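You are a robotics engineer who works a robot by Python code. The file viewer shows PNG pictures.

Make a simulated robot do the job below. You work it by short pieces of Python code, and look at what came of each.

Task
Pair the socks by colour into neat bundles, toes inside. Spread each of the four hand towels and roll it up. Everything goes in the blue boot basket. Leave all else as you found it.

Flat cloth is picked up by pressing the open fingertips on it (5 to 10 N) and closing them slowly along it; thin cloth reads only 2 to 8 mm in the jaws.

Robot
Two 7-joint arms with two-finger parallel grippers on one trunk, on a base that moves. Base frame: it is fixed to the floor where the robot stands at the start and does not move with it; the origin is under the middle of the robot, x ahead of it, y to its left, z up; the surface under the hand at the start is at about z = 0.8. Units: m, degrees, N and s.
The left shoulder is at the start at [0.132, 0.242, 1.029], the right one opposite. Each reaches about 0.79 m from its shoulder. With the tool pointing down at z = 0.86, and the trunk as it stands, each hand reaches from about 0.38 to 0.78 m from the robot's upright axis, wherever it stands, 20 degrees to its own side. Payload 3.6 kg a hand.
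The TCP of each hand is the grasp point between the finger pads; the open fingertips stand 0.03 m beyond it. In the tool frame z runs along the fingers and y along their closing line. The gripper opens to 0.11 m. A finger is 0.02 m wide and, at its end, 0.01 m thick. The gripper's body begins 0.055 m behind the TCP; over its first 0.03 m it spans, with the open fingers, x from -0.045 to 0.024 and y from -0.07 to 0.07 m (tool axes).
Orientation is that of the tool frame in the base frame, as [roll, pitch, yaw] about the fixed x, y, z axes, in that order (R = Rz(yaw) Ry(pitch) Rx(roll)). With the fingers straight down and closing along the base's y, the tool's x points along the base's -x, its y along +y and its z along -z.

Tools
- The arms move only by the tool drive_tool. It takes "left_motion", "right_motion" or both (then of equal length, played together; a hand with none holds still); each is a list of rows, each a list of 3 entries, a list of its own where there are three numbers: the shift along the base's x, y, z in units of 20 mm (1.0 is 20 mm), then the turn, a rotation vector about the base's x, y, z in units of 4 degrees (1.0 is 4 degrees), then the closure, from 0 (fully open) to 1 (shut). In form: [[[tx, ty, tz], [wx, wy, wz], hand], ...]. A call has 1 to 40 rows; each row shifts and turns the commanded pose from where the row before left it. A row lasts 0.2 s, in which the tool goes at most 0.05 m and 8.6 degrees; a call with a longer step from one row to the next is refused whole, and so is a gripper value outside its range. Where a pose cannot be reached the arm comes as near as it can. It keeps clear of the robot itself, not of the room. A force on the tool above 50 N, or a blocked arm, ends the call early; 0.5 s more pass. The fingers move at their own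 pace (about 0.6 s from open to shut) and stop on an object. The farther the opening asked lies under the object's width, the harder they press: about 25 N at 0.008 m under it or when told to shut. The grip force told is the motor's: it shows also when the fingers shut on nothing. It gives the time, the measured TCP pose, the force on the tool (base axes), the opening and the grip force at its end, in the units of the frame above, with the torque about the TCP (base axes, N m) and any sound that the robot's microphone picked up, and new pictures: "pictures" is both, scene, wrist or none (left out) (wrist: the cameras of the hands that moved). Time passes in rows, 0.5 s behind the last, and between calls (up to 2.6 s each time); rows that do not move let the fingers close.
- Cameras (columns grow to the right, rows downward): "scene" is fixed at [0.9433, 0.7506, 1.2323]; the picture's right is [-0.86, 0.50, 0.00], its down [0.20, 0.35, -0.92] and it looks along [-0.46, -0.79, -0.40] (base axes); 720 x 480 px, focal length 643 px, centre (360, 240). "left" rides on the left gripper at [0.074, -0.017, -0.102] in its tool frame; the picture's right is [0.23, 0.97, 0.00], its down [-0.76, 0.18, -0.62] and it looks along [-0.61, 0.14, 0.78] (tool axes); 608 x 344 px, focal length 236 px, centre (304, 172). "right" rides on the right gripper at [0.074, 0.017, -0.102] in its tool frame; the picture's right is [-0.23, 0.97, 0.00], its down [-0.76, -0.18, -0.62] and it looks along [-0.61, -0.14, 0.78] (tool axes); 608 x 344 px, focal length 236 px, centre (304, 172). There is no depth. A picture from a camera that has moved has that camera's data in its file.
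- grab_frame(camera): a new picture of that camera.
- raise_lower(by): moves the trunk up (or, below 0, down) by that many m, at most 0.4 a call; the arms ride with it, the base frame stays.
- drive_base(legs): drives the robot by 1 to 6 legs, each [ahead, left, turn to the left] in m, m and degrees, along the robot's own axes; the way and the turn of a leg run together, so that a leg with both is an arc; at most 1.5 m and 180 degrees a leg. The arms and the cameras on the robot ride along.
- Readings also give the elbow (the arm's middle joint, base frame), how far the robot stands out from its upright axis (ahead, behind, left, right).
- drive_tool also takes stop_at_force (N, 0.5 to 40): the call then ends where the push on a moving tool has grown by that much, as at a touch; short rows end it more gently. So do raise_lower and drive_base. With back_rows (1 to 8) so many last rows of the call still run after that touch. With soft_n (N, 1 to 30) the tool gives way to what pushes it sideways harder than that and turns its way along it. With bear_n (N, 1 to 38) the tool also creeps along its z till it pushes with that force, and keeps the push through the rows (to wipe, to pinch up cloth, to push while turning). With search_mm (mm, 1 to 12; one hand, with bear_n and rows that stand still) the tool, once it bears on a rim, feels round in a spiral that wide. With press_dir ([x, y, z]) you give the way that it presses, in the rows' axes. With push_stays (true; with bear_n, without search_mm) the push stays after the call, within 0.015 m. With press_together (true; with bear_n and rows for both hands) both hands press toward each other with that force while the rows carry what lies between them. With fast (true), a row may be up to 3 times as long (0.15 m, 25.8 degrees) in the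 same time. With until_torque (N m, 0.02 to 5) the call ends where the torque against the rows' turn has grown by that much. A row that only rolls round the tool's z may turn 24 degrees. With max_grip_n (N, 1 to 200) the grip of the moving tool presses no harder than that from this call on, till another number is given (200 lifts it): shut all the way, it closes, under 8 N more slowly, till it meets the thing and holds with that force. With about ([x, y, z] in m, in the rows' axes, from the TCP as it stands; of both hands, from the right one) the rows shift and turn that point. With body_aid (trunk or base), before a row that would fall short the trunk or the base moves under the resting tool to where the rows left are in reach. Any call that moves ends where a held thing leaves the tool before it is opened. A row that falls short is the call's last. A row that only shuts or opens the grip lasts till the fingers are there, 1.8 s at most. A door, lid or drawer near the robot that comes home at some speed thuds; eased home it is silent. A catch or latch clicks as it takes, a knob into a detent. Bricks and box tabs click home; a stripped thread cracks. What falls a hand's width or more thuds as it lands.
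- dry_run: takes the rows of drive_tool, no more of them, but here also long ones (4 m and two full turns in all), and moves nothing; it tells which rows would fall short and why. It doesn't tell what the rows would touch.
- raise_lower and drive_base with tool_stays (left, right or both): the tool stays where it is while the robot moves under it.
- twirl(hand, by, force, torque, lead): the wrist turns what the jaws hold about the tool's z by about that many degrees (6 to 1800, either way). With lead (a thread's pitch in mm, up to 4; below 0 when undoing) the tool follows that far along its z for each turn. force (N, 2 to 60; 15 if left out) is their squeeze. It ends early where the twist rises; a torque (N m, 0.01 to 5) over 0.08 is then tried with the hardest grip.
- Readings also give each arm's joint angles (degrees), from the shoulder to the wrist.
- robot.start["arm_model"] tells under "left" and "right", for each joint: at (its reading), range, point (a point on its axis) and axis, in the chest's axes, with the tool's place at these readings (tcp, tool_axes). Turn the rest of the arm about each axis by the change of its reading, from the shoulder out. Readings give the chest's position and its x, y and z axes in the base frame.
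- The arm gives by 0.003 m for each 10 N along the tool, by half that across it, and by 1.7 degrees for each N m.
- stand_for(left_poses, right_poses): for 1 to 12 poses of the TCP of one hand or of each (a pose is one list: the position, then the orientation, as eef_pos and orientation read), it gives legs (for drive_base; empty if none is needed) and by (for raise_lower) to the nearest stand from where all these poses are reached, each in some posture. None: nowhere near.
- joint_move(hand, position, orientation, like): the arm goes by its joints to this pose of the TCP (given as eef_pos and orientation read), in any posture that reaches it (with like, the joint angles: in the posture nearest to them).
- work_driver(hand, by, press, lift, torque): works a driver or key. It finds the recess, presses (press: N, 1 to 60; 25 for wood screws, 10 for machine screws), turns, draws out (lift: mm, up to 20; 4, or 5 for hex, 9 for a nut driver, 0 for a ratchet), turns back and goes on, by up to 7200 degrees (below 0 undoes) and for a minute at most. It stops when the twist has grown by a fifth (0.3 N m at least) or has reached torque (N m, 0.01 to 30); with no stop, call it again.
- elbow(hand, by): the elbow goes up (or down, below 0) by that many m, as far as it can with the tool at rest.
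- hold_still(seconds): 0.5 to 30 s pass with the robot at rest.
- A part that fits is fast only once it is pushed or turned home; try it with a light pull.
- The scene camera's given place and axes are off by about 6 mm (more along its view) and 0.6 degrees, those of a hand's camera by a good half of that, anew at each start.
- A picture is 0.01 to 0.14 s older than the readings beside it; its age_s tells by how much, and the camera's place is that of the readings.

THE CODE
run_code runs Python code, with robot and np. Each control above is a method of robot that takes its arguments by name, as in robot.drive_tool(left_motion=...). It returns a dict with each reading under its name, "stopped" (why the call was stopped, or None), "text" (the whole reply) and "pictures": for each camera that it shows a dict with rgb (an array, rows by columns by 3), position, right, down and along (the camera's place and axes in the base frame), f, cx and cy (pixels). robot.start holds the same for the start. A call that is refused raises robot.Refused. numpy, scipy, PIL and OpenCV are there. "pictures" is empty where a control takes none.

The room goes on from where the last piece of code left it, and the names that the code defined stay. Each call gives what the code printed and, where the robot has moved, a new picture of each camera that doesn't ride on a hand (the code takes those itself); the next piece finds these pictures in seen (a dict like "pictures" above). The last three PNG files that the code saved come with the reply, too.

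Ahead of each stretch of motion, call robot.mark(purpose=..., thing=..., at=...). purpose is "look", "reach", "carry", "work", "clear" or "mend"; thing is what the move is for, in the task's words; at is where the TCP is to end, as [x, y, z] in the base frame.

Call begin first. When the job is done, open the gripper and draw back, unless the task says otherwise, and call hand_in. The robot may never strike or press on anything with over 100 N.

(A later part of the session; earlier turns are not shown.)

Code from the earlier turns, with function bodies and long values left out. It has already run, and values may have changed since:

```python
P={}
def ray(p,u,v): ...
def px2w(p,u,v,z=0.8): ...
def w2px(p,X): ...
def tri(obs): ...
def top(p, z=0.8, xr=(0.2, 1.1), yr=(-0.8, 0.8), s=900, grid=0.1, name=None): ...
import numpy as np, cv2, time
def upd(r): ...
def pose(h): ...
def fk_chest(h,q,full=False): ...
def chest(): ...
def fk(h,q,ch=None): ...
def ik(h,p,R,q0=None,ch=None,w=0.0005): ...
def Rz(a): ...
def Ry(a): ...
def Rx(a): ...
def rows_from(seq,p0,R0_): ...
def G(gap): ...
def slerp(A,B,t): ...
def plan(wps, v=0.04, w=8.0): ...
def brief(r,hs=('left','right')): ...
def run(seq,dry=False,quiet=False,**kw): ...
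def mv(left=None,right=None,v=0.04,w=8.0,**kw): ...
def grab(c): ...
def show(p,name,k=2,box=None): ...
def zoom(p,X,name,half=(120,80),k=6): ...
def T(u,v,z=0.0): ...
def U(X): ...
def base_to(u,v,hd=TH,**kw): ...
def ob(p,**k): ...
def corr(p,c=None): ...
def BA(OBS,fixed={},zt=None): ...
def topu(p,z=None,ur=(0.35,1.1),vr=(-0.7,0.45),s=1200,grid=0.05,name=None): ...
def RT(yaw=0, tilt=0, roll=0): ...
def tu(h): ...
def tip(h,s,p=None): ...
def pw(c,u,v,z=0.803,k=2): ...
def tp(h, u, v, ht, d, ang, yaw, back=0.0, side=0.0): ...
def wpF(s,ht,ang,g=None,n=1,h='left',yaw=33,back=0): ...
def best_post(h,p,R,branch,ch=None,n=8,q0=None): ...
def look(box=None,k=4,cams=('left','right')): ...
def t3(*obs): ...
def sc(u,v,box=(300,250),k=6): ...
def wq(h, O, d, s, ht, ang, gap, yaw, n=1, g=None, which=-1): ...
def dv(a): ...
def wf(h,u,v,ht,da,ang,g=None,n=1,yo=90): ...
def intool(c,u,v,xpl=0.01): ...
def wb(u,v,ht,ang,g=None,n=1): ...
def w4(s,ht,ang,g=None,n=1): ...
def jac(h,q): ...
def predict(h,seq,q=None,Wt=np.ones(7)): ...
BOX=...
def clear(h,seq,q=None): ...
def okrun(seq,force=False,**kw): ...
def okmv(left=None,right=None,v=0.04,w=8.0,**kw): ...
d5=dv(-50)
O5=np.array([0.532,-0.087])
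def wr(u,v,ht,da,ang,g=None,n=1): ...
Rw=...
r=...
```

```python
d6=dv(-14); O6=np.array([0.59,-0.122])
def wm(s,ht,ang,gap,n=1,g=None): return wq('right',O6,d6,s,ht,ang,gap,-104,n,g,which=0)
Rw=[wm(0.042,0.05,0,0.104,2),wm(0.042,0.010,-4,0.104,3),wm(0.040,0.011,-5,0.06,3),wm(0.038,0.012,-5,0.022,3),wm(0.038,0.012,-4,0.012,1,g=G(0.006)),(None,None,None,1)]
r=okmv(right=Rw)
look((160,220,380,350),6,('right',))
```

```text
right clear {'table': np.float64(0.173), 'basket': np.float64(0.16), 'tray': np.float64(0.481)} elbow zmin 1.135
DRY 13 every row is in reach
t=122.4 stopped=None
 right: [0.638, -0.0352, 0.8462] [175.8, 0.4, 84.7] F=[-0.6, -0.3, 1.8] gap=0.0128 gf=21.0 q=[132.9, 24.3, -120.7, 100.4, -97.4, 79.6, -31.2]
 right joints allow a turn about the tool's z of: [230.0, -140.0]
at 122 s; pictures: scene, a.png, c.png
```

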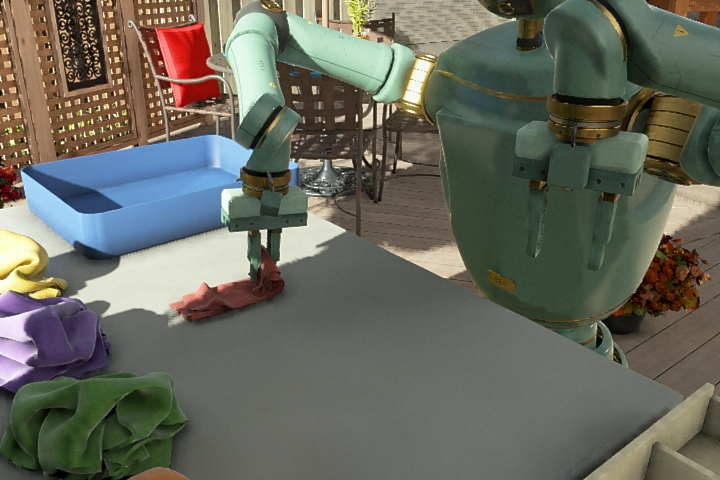

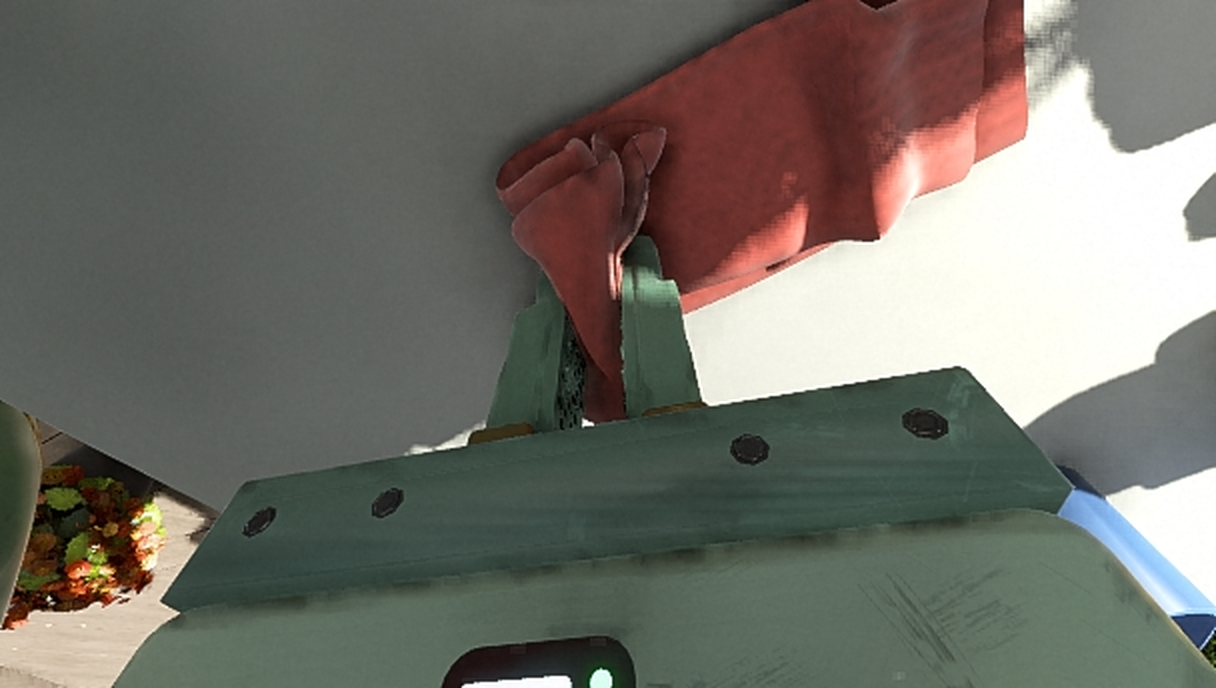

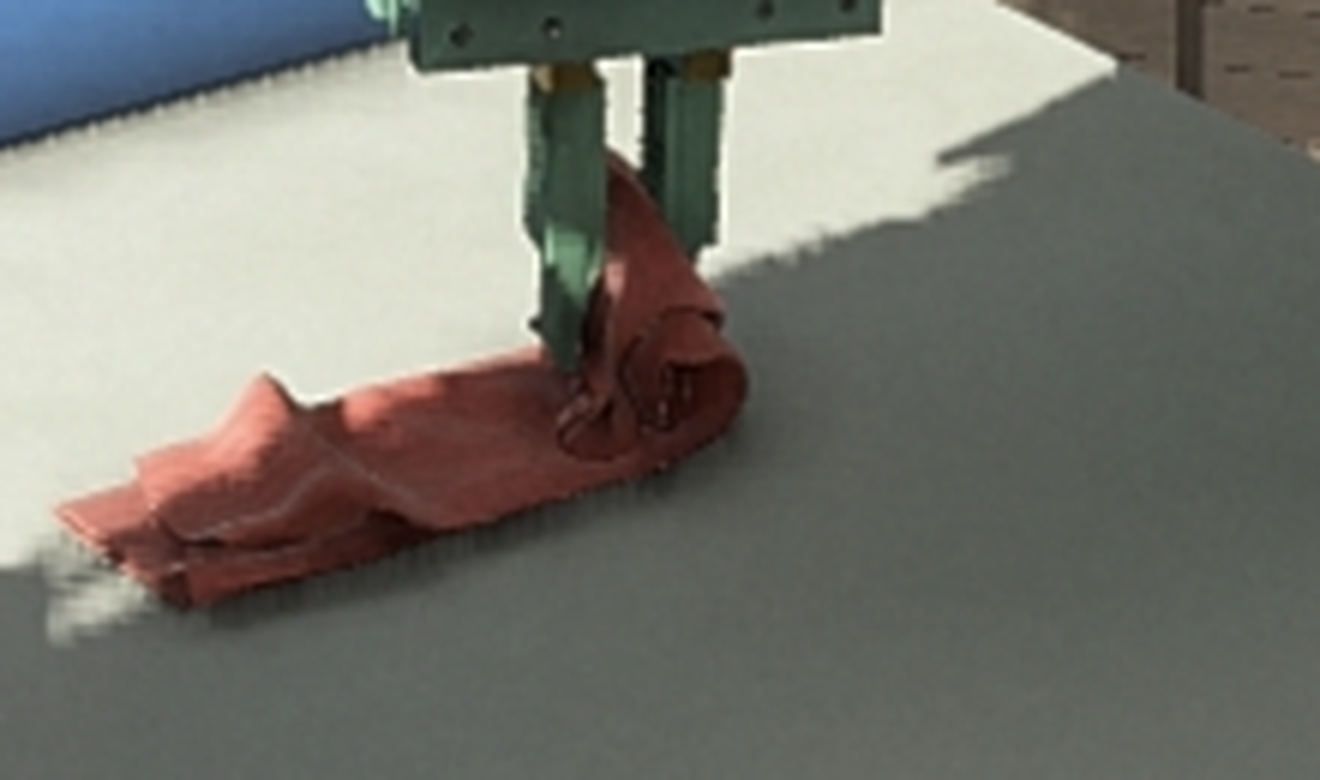

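```python
Rw=[wr(0.572,-0.128,0.020,-8,8,n=3),wr(0.568,-0.127,0.034,-4,28,n=3),wr(0.582,-0.127,0.034,-3,44,n=2),wr(0.590,-0.127,0.028,-3,50,n=2)]
r=okmv(right=Rw)
look((180,220,400,350),6,('right',))
```

```text
right clear {'table': np.float64(0.113), 'basket': np.float64(0.149), 'tray': np.float64(0.473)} elbow zmin 1.066
DRY 11 every row is in reach
t=125.1 stopped=None
 right: [0.6242, -0.0353, 0.8518] [-130.1, 0.3, 95.6] F=[-1.4, 0.7, -2.4] gap=0.0124 gf=19.1 q=[119.7, 5.1, -133.2, 49.9, -79.1, 141.4, -110.4]
 right joints allow a turn about the tool's z of: [280.0, -60.0]
at 125 s; pictures: scene, a.png, c.png
```

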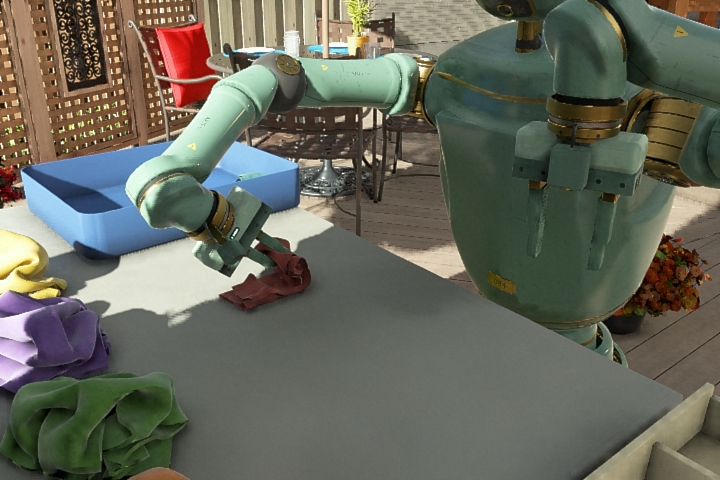

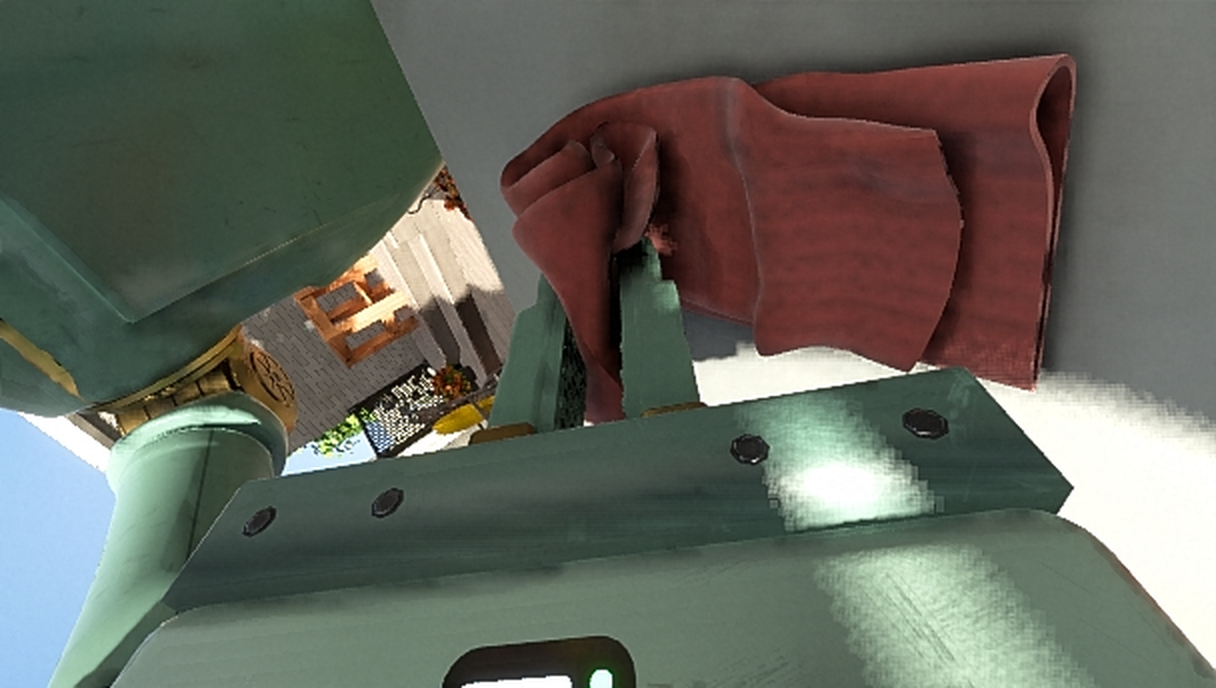

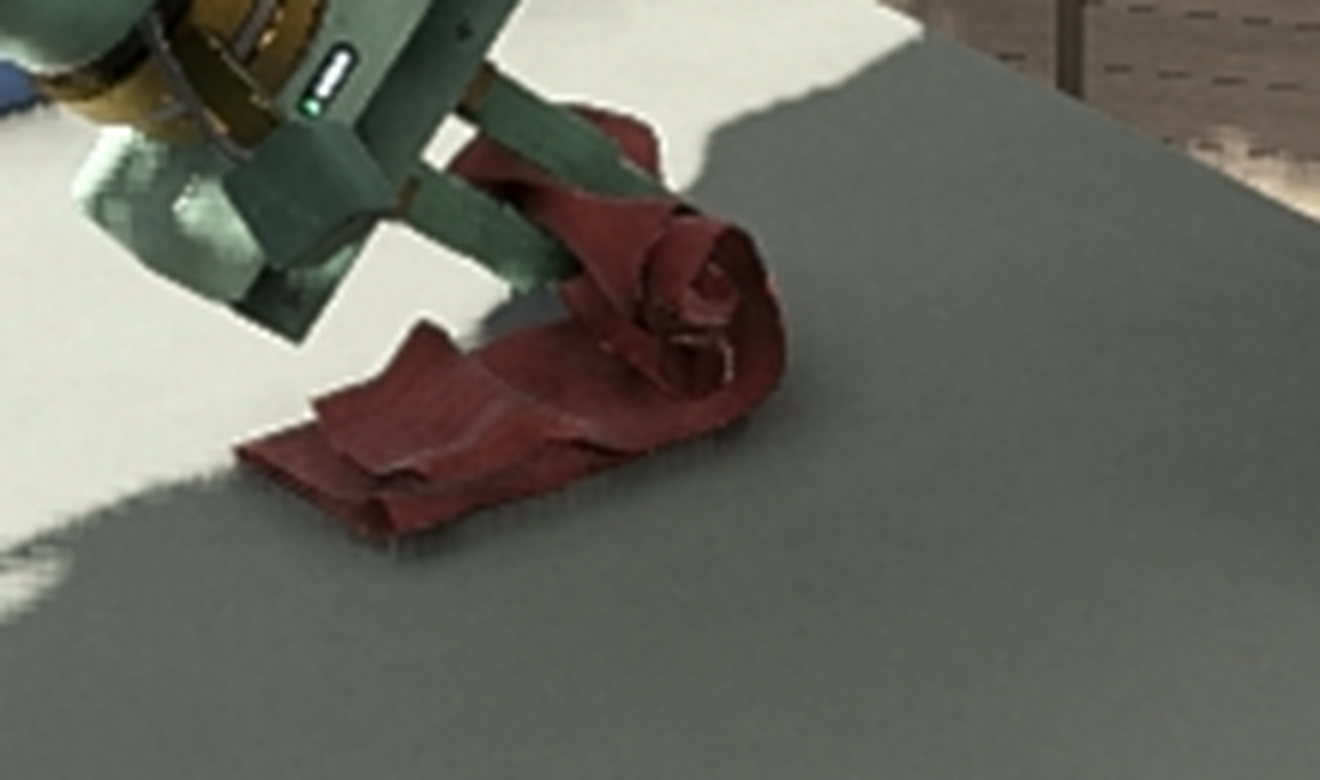

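```python
r=okmv(right=[wr(0.604,-0.122,0.027,2,44,n=2),wr(0.617,-0.121,0.030,2,38,G(0.034),n=3),wr(0.634,-0.120,0.062,2,28,G(0.042),n=2),wr(0.61,-0.12,0.082,0,2,G(0.07),n=4)])
look((180,220,400,350),6,('right',))
topu(P['right'],z=0.82,ur=(0.52,0.74),vr=(-0.20,-0.02),s=3500,grid=0.02,name='b.png');
```

```text
right clear {'table': np.float64(0.122), 'basket': np.float64(0.151), 'tray': np.float64(0.458)} elbow zmin 1.07
DRY 11 every row is in reach
t=128.0 stopped=None
 right: [0.6225, -0.0269, 0.9156] [-177.7, -0.2, 98.8] F=[-0.5, 0.0, -0.1] gap=0.0695 gf=0.0 q=[136.3, 25.1, -112.8, 96.4, -92.0, 94.5, -55.7]
 right joints allow a turn about the tool's z of: [230.0, -110.0]
at 128 s; pictures: scene, a.png, c.png, b.png
```

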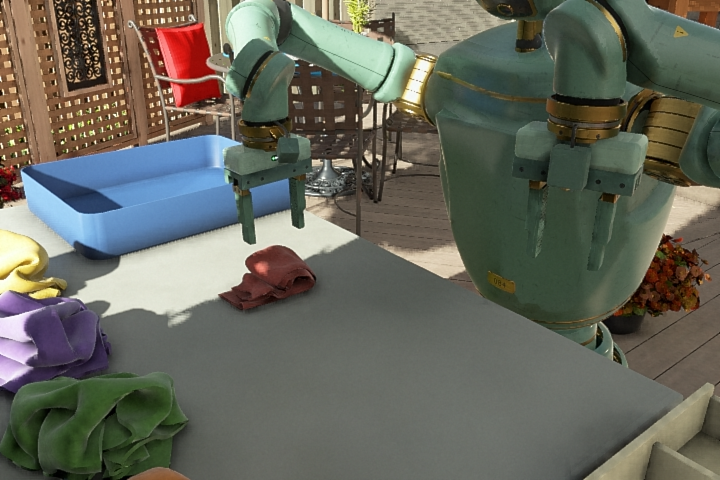

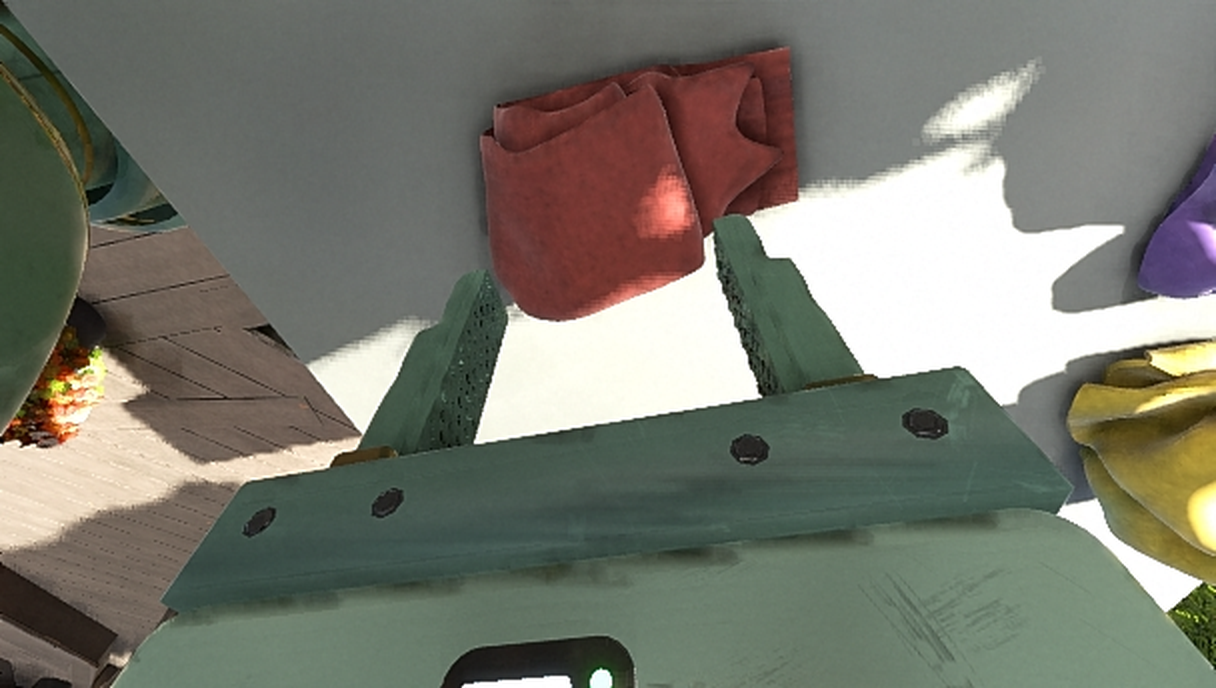

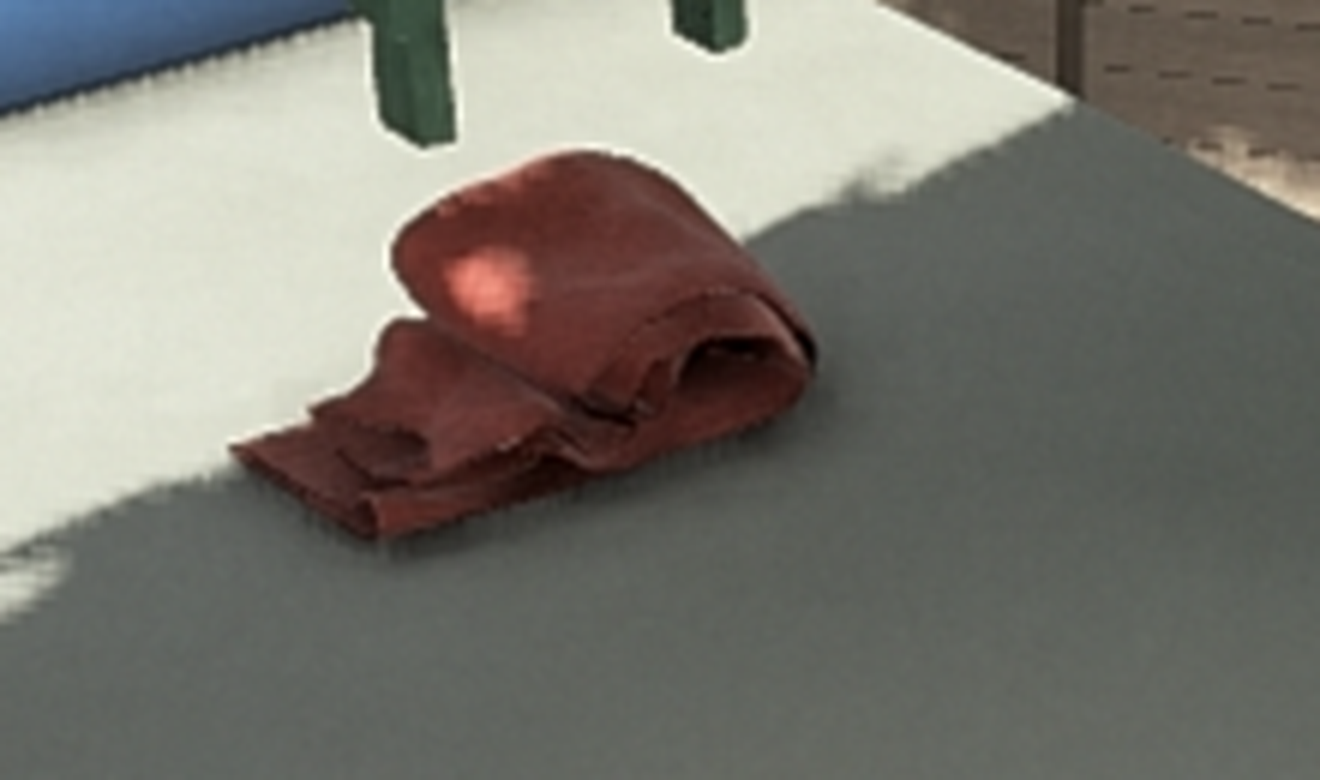

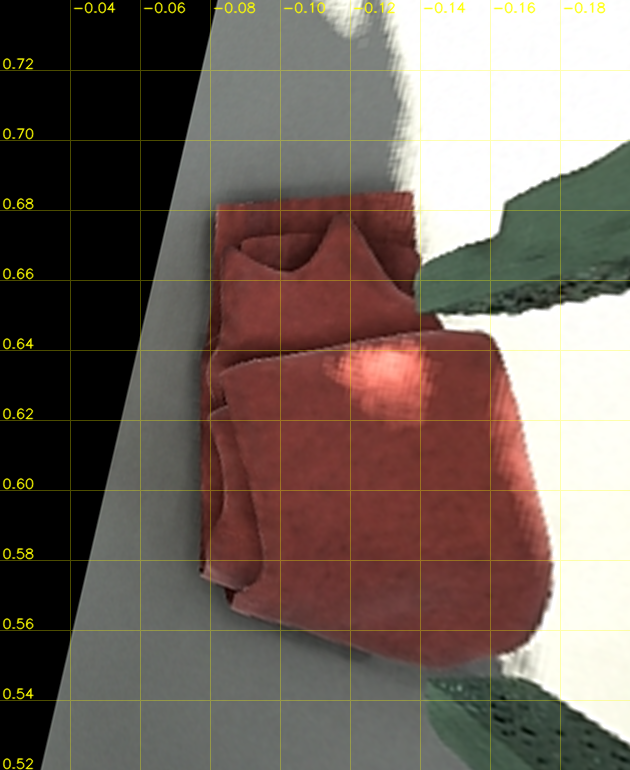

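```python
robot.mark(purpose='mend',thing='red socks',at=list(T(0.60,-0.115,0.845)))
d7=dv(0); O7=np.array([0.0,-0.113])
def wfr(s,ht,ang,gap,n=1,g=None,which=1): return wq('right',O7,d7,s,ht,ang,gap,-90,n,g,which=which)
Rw=[wfr(0.684,0.04,22,0.10,3),wfr(0.684,0.011,24,0.10,2),wfr(0.642,0.011,22,0.104,4),wfr(0.638,0.012,0,0.098,3),wfr(0.618,0.012,-3,0.040,5)]
r=okmv(right=Rw)
look((180,220,400,350),6,('right',))
```

```text
right clear {'table': np.float64(0.175), 'basket': np.float64(0.153), 'tray': np.float64(0.468)} elbow zmin 1.099
DRY 17 every row is in reach
t=131.9 stopped=None
 right: [0.6071, -0.0227, 0.845] [177.2, 0.0, 98.7] F=[-0.4, 0.1, 0.7] gap=0.0384 gf=0.8 q=[131.1, 25.5, -116.1, 105.8, -100.1, 81.8, -40.1]
 right joints allow a turn about the tool's z of: [240.0, -130.0]
at 132 s; pictures: scene, a.png, c.png
```

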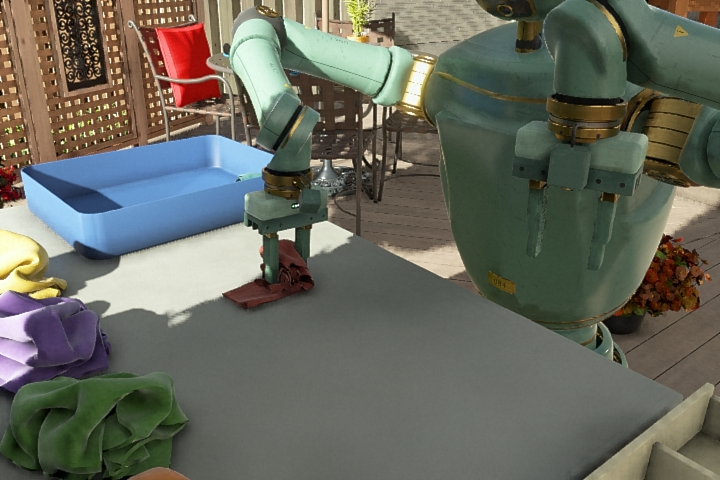

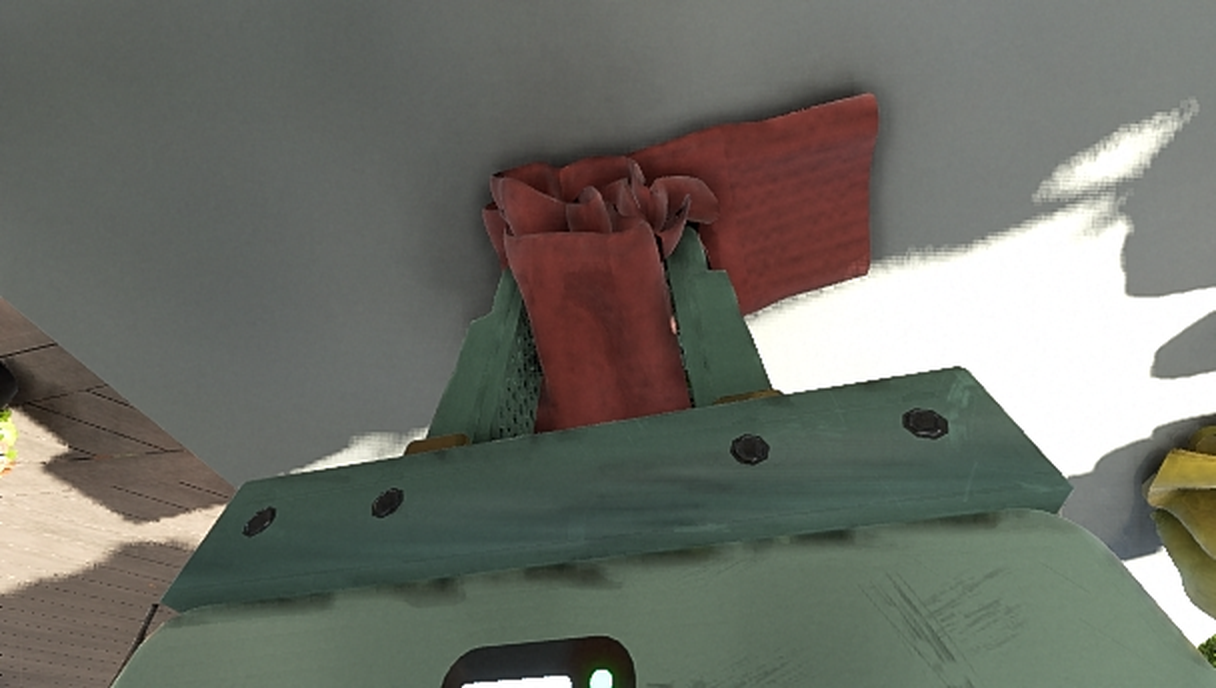

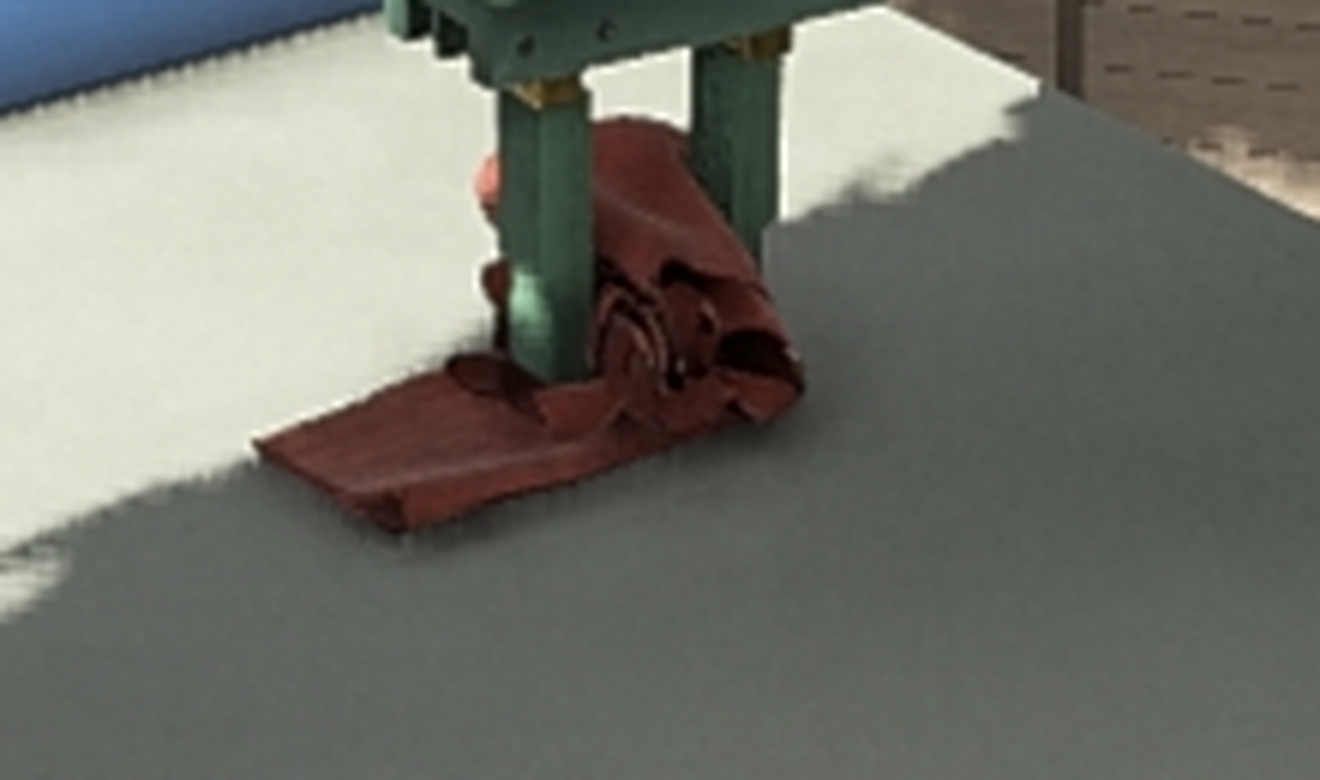

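```python
Rw=[wfr(0.618,0.006,2,0.044,2),wfr(0.660,0.006,5,0.09,5),wfr(0.662,0.04,5,0.095,2),wfr(0.645,0.085,0,0.07,3)]
r=okmv(right=Rw)
look((180,220,400,350),6,('right',))
topu(P['right'],z=0.82,ur=(0.52,0.74),vr=(-0.20,-0.02),s=3500,grid=0.02,name='b.png');
```

```text
right clear {'table': np.float64(0.171), 'basket': np.float64(0.152), 'tray': np.float64(0.466)} elbow zmin 1.116
DRY 12 every row is in reach
t=134.7 stopped=None
 right: [0.6199, -0.021, 0.919] [-180.0, 0.2, 98.5] F=[-0.1, 0.0, 0.1] gap=0.0701 gf=0.0 q=[137.8, 24.4, -113.1, 98.1, -92.4, 92.6, -52.5]
 right joints allow a turn about the tool's z of: [220.0, -120.0]
at 135 s; pictures: scene, a.png, c.png, b.png
```

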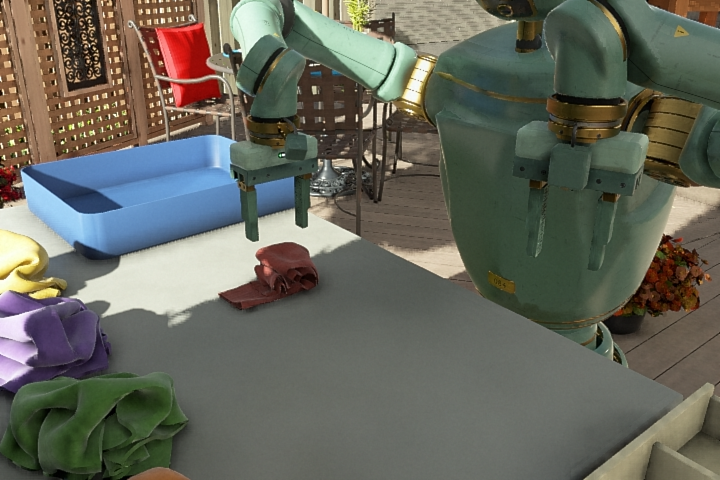

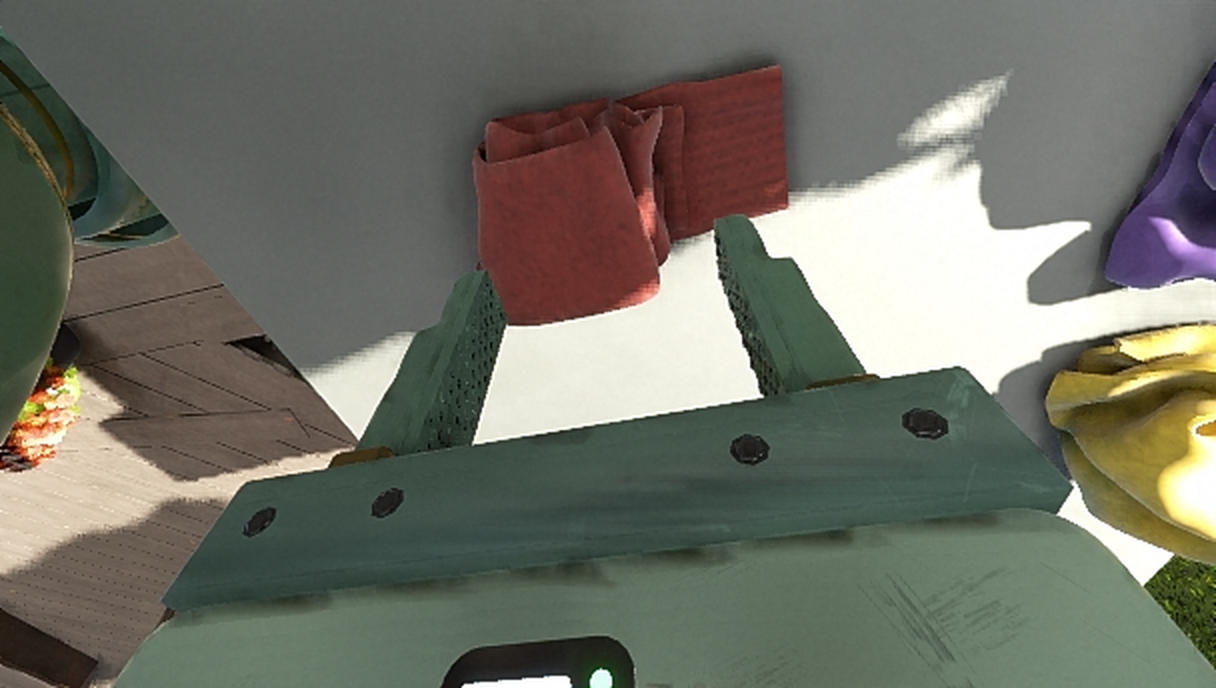

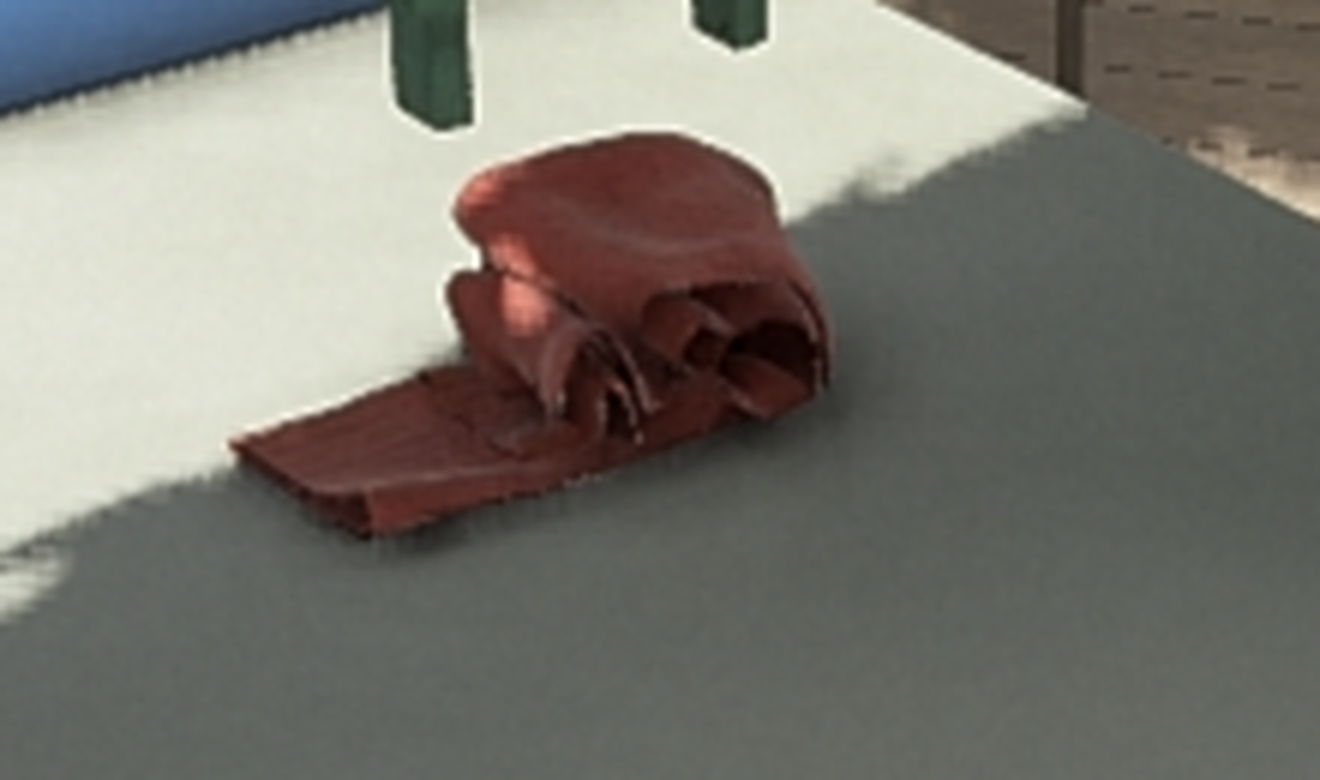

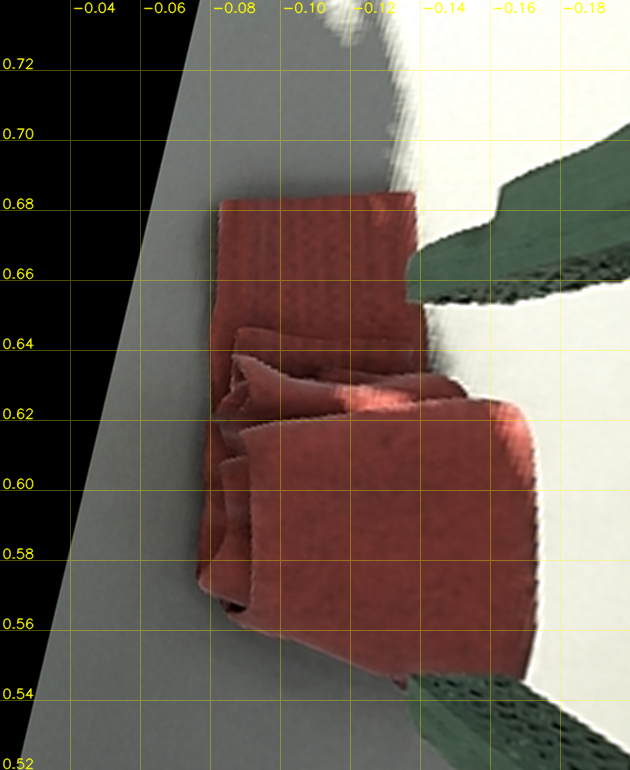

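```python
robot.mark(purpose='mend',thing='red socks',at=list(T(0.50,-0.11,0.86)))
O7=np.array([0.0,-0.120])
Rw=[wfr(0.597,0.055,0,0.04,2,which=0),wfr(0.597,0.024,0,0.04,2,which=0),wfr(0.597,0.024,0,0.016,2,which=0),wfr(0.597,0.025,0,0.006,1,g=1.0,which=0),(None,None,None,1)]
r=okmv(right=Rw)
if r['right_finger_gap']>0.002:
    r=okmv(right=[wr(0.585,-0.118,0.07,0,0,n=2),wr(0.55,-0.112,0.10,-5,0,n=2),wr(0.50,-0.10,0.085,-10,0,n=2),wr(0.475,-0.095,0.05,-12,0,n=2)])
look((200,190,440,350),6,('right',))
```

```text
right clear {'table': np.float64(0.188), 'basket': np.float64(0.155), 'tray': np.float64(0.479)} elbow zmin 1.13
DRY 8 every row is in reach
t=137.4 stopped=None
 right: [0.6089, -0.0297, 0.8585] [-180.0, -0.1, 98.5] F=[-0.3, 0.1, 0.7] gap=0.0071 gf=8.1 q=[131.8, 26.6, -115.0, 103.9, -97.2, 85.5, -45.1]
 right joints allow a turn about the tool's z of: [220.0, -120.0]
right clear {'table': np.float64(0.211), 'basket': np.float64(0.161), 'tray': np.float64(0.465)} elbow zmin 1.142
DRY 8 every row is in reach
t=139.5 stopped=None
 right: [0.4827, -0.0228, 0.8842] [179.7, 0.1, 86.7] F=[0.3, 0.1, 0.1] gap=0.0071 gf=7.5 q=[137.0, 27.0, -108.4, 127.9, -97.1, 85.0, -9.1]
 right joints allow a turn about the tool's z of: [180.0, -160.0]
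at 140 s; pictures: scene, a.png, c.png
```

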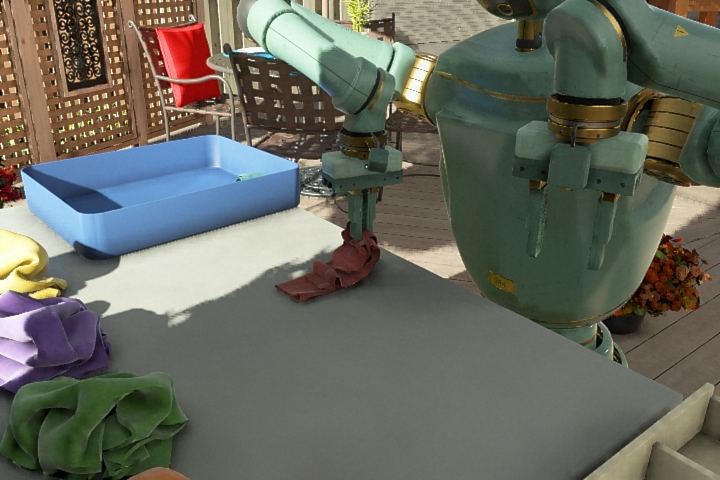

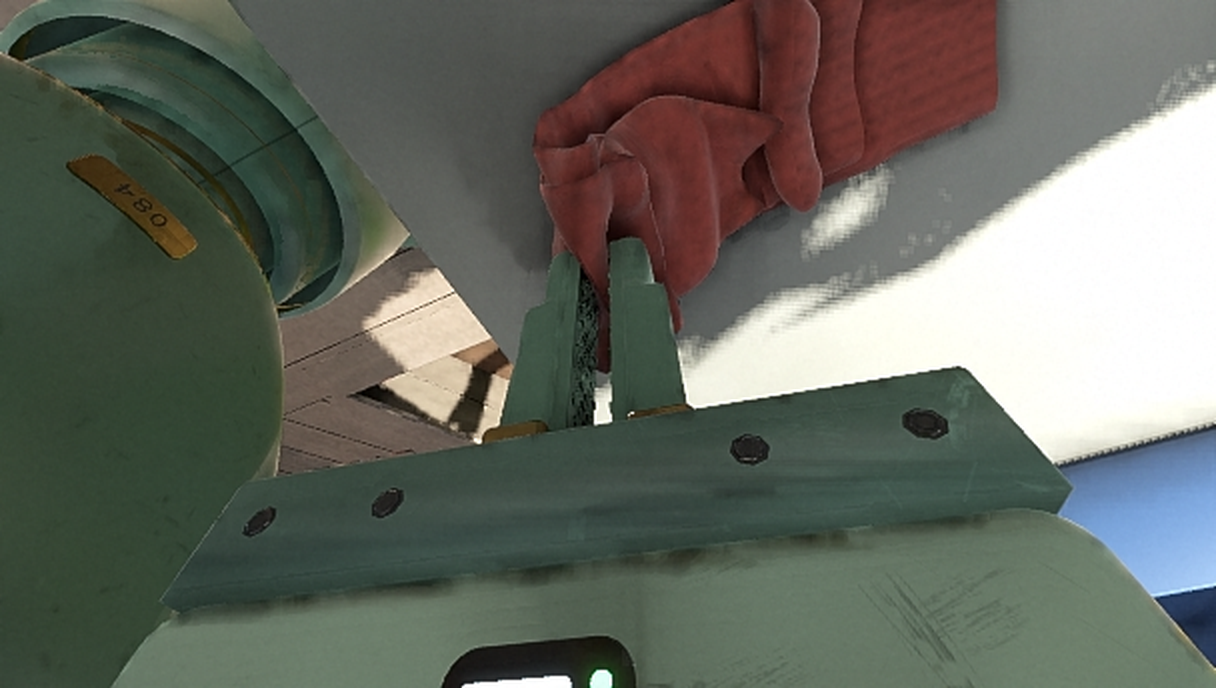

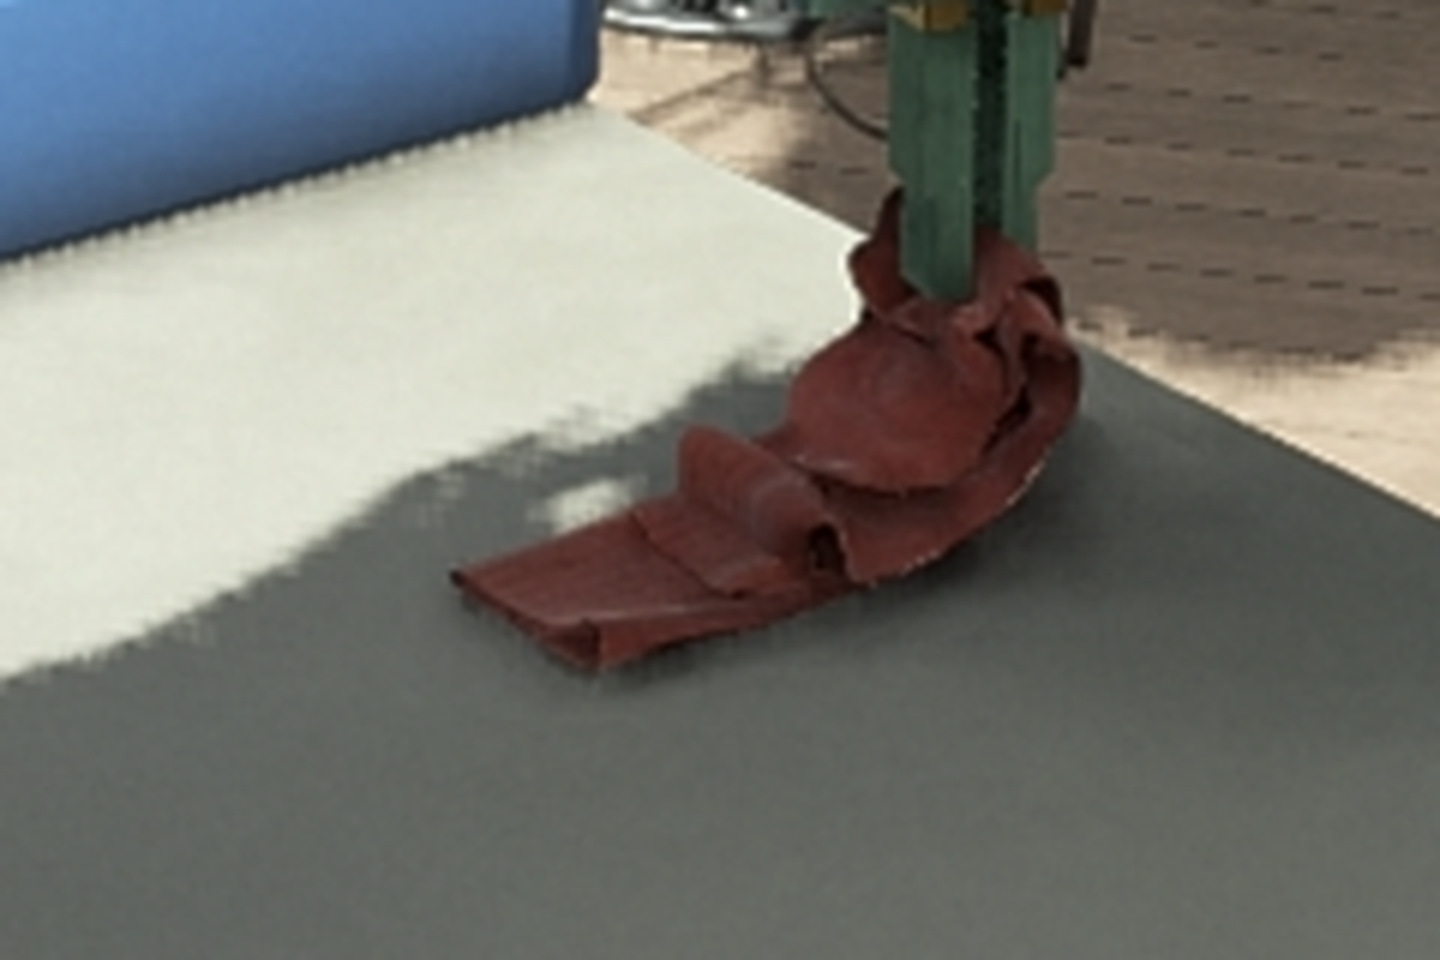

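```python
r=okmv(right=[wr(0.465,-0.093,0.036,-12,-6,n=2),wr(0.458,-0.092,0.036,-12,-6,G(0.034),n=2),wr(0.465,-0.093,0.085,-12,0,n=2),wr(0.545,-0.10,0.075,-8,0,G(0.045),n=3)])
look((200,190,440,350),6,('right',))
topu(P['right'],z=0.812,ur=(0.42,0.66),vr=(-0.20,-0.02),s=3500,grid=0.02,name='b.png');
```

```text
right clear {'table': np.float64(0.199), 'basket': np.float64(0.17), 'tray': np.float64(0.452)} elbow zmin 1.159
DRY 9 every row is in reach
t=141.9 stopped=None
 right: [0.5547, -0.0173, 0.9092] [180.0, 0.0, 90.7] F=[-0.3, 0.3, 0.1] gap=0.0449 gf=0.0 q=[138.3, 26.4, -110.7, 112.5, -93.3, 89.1, -30.6]
 right joints allow a turn about the tool's z of: [200.0, -140.0]
at 142 s; pictures: scene, a.png, c.png, b.png
```

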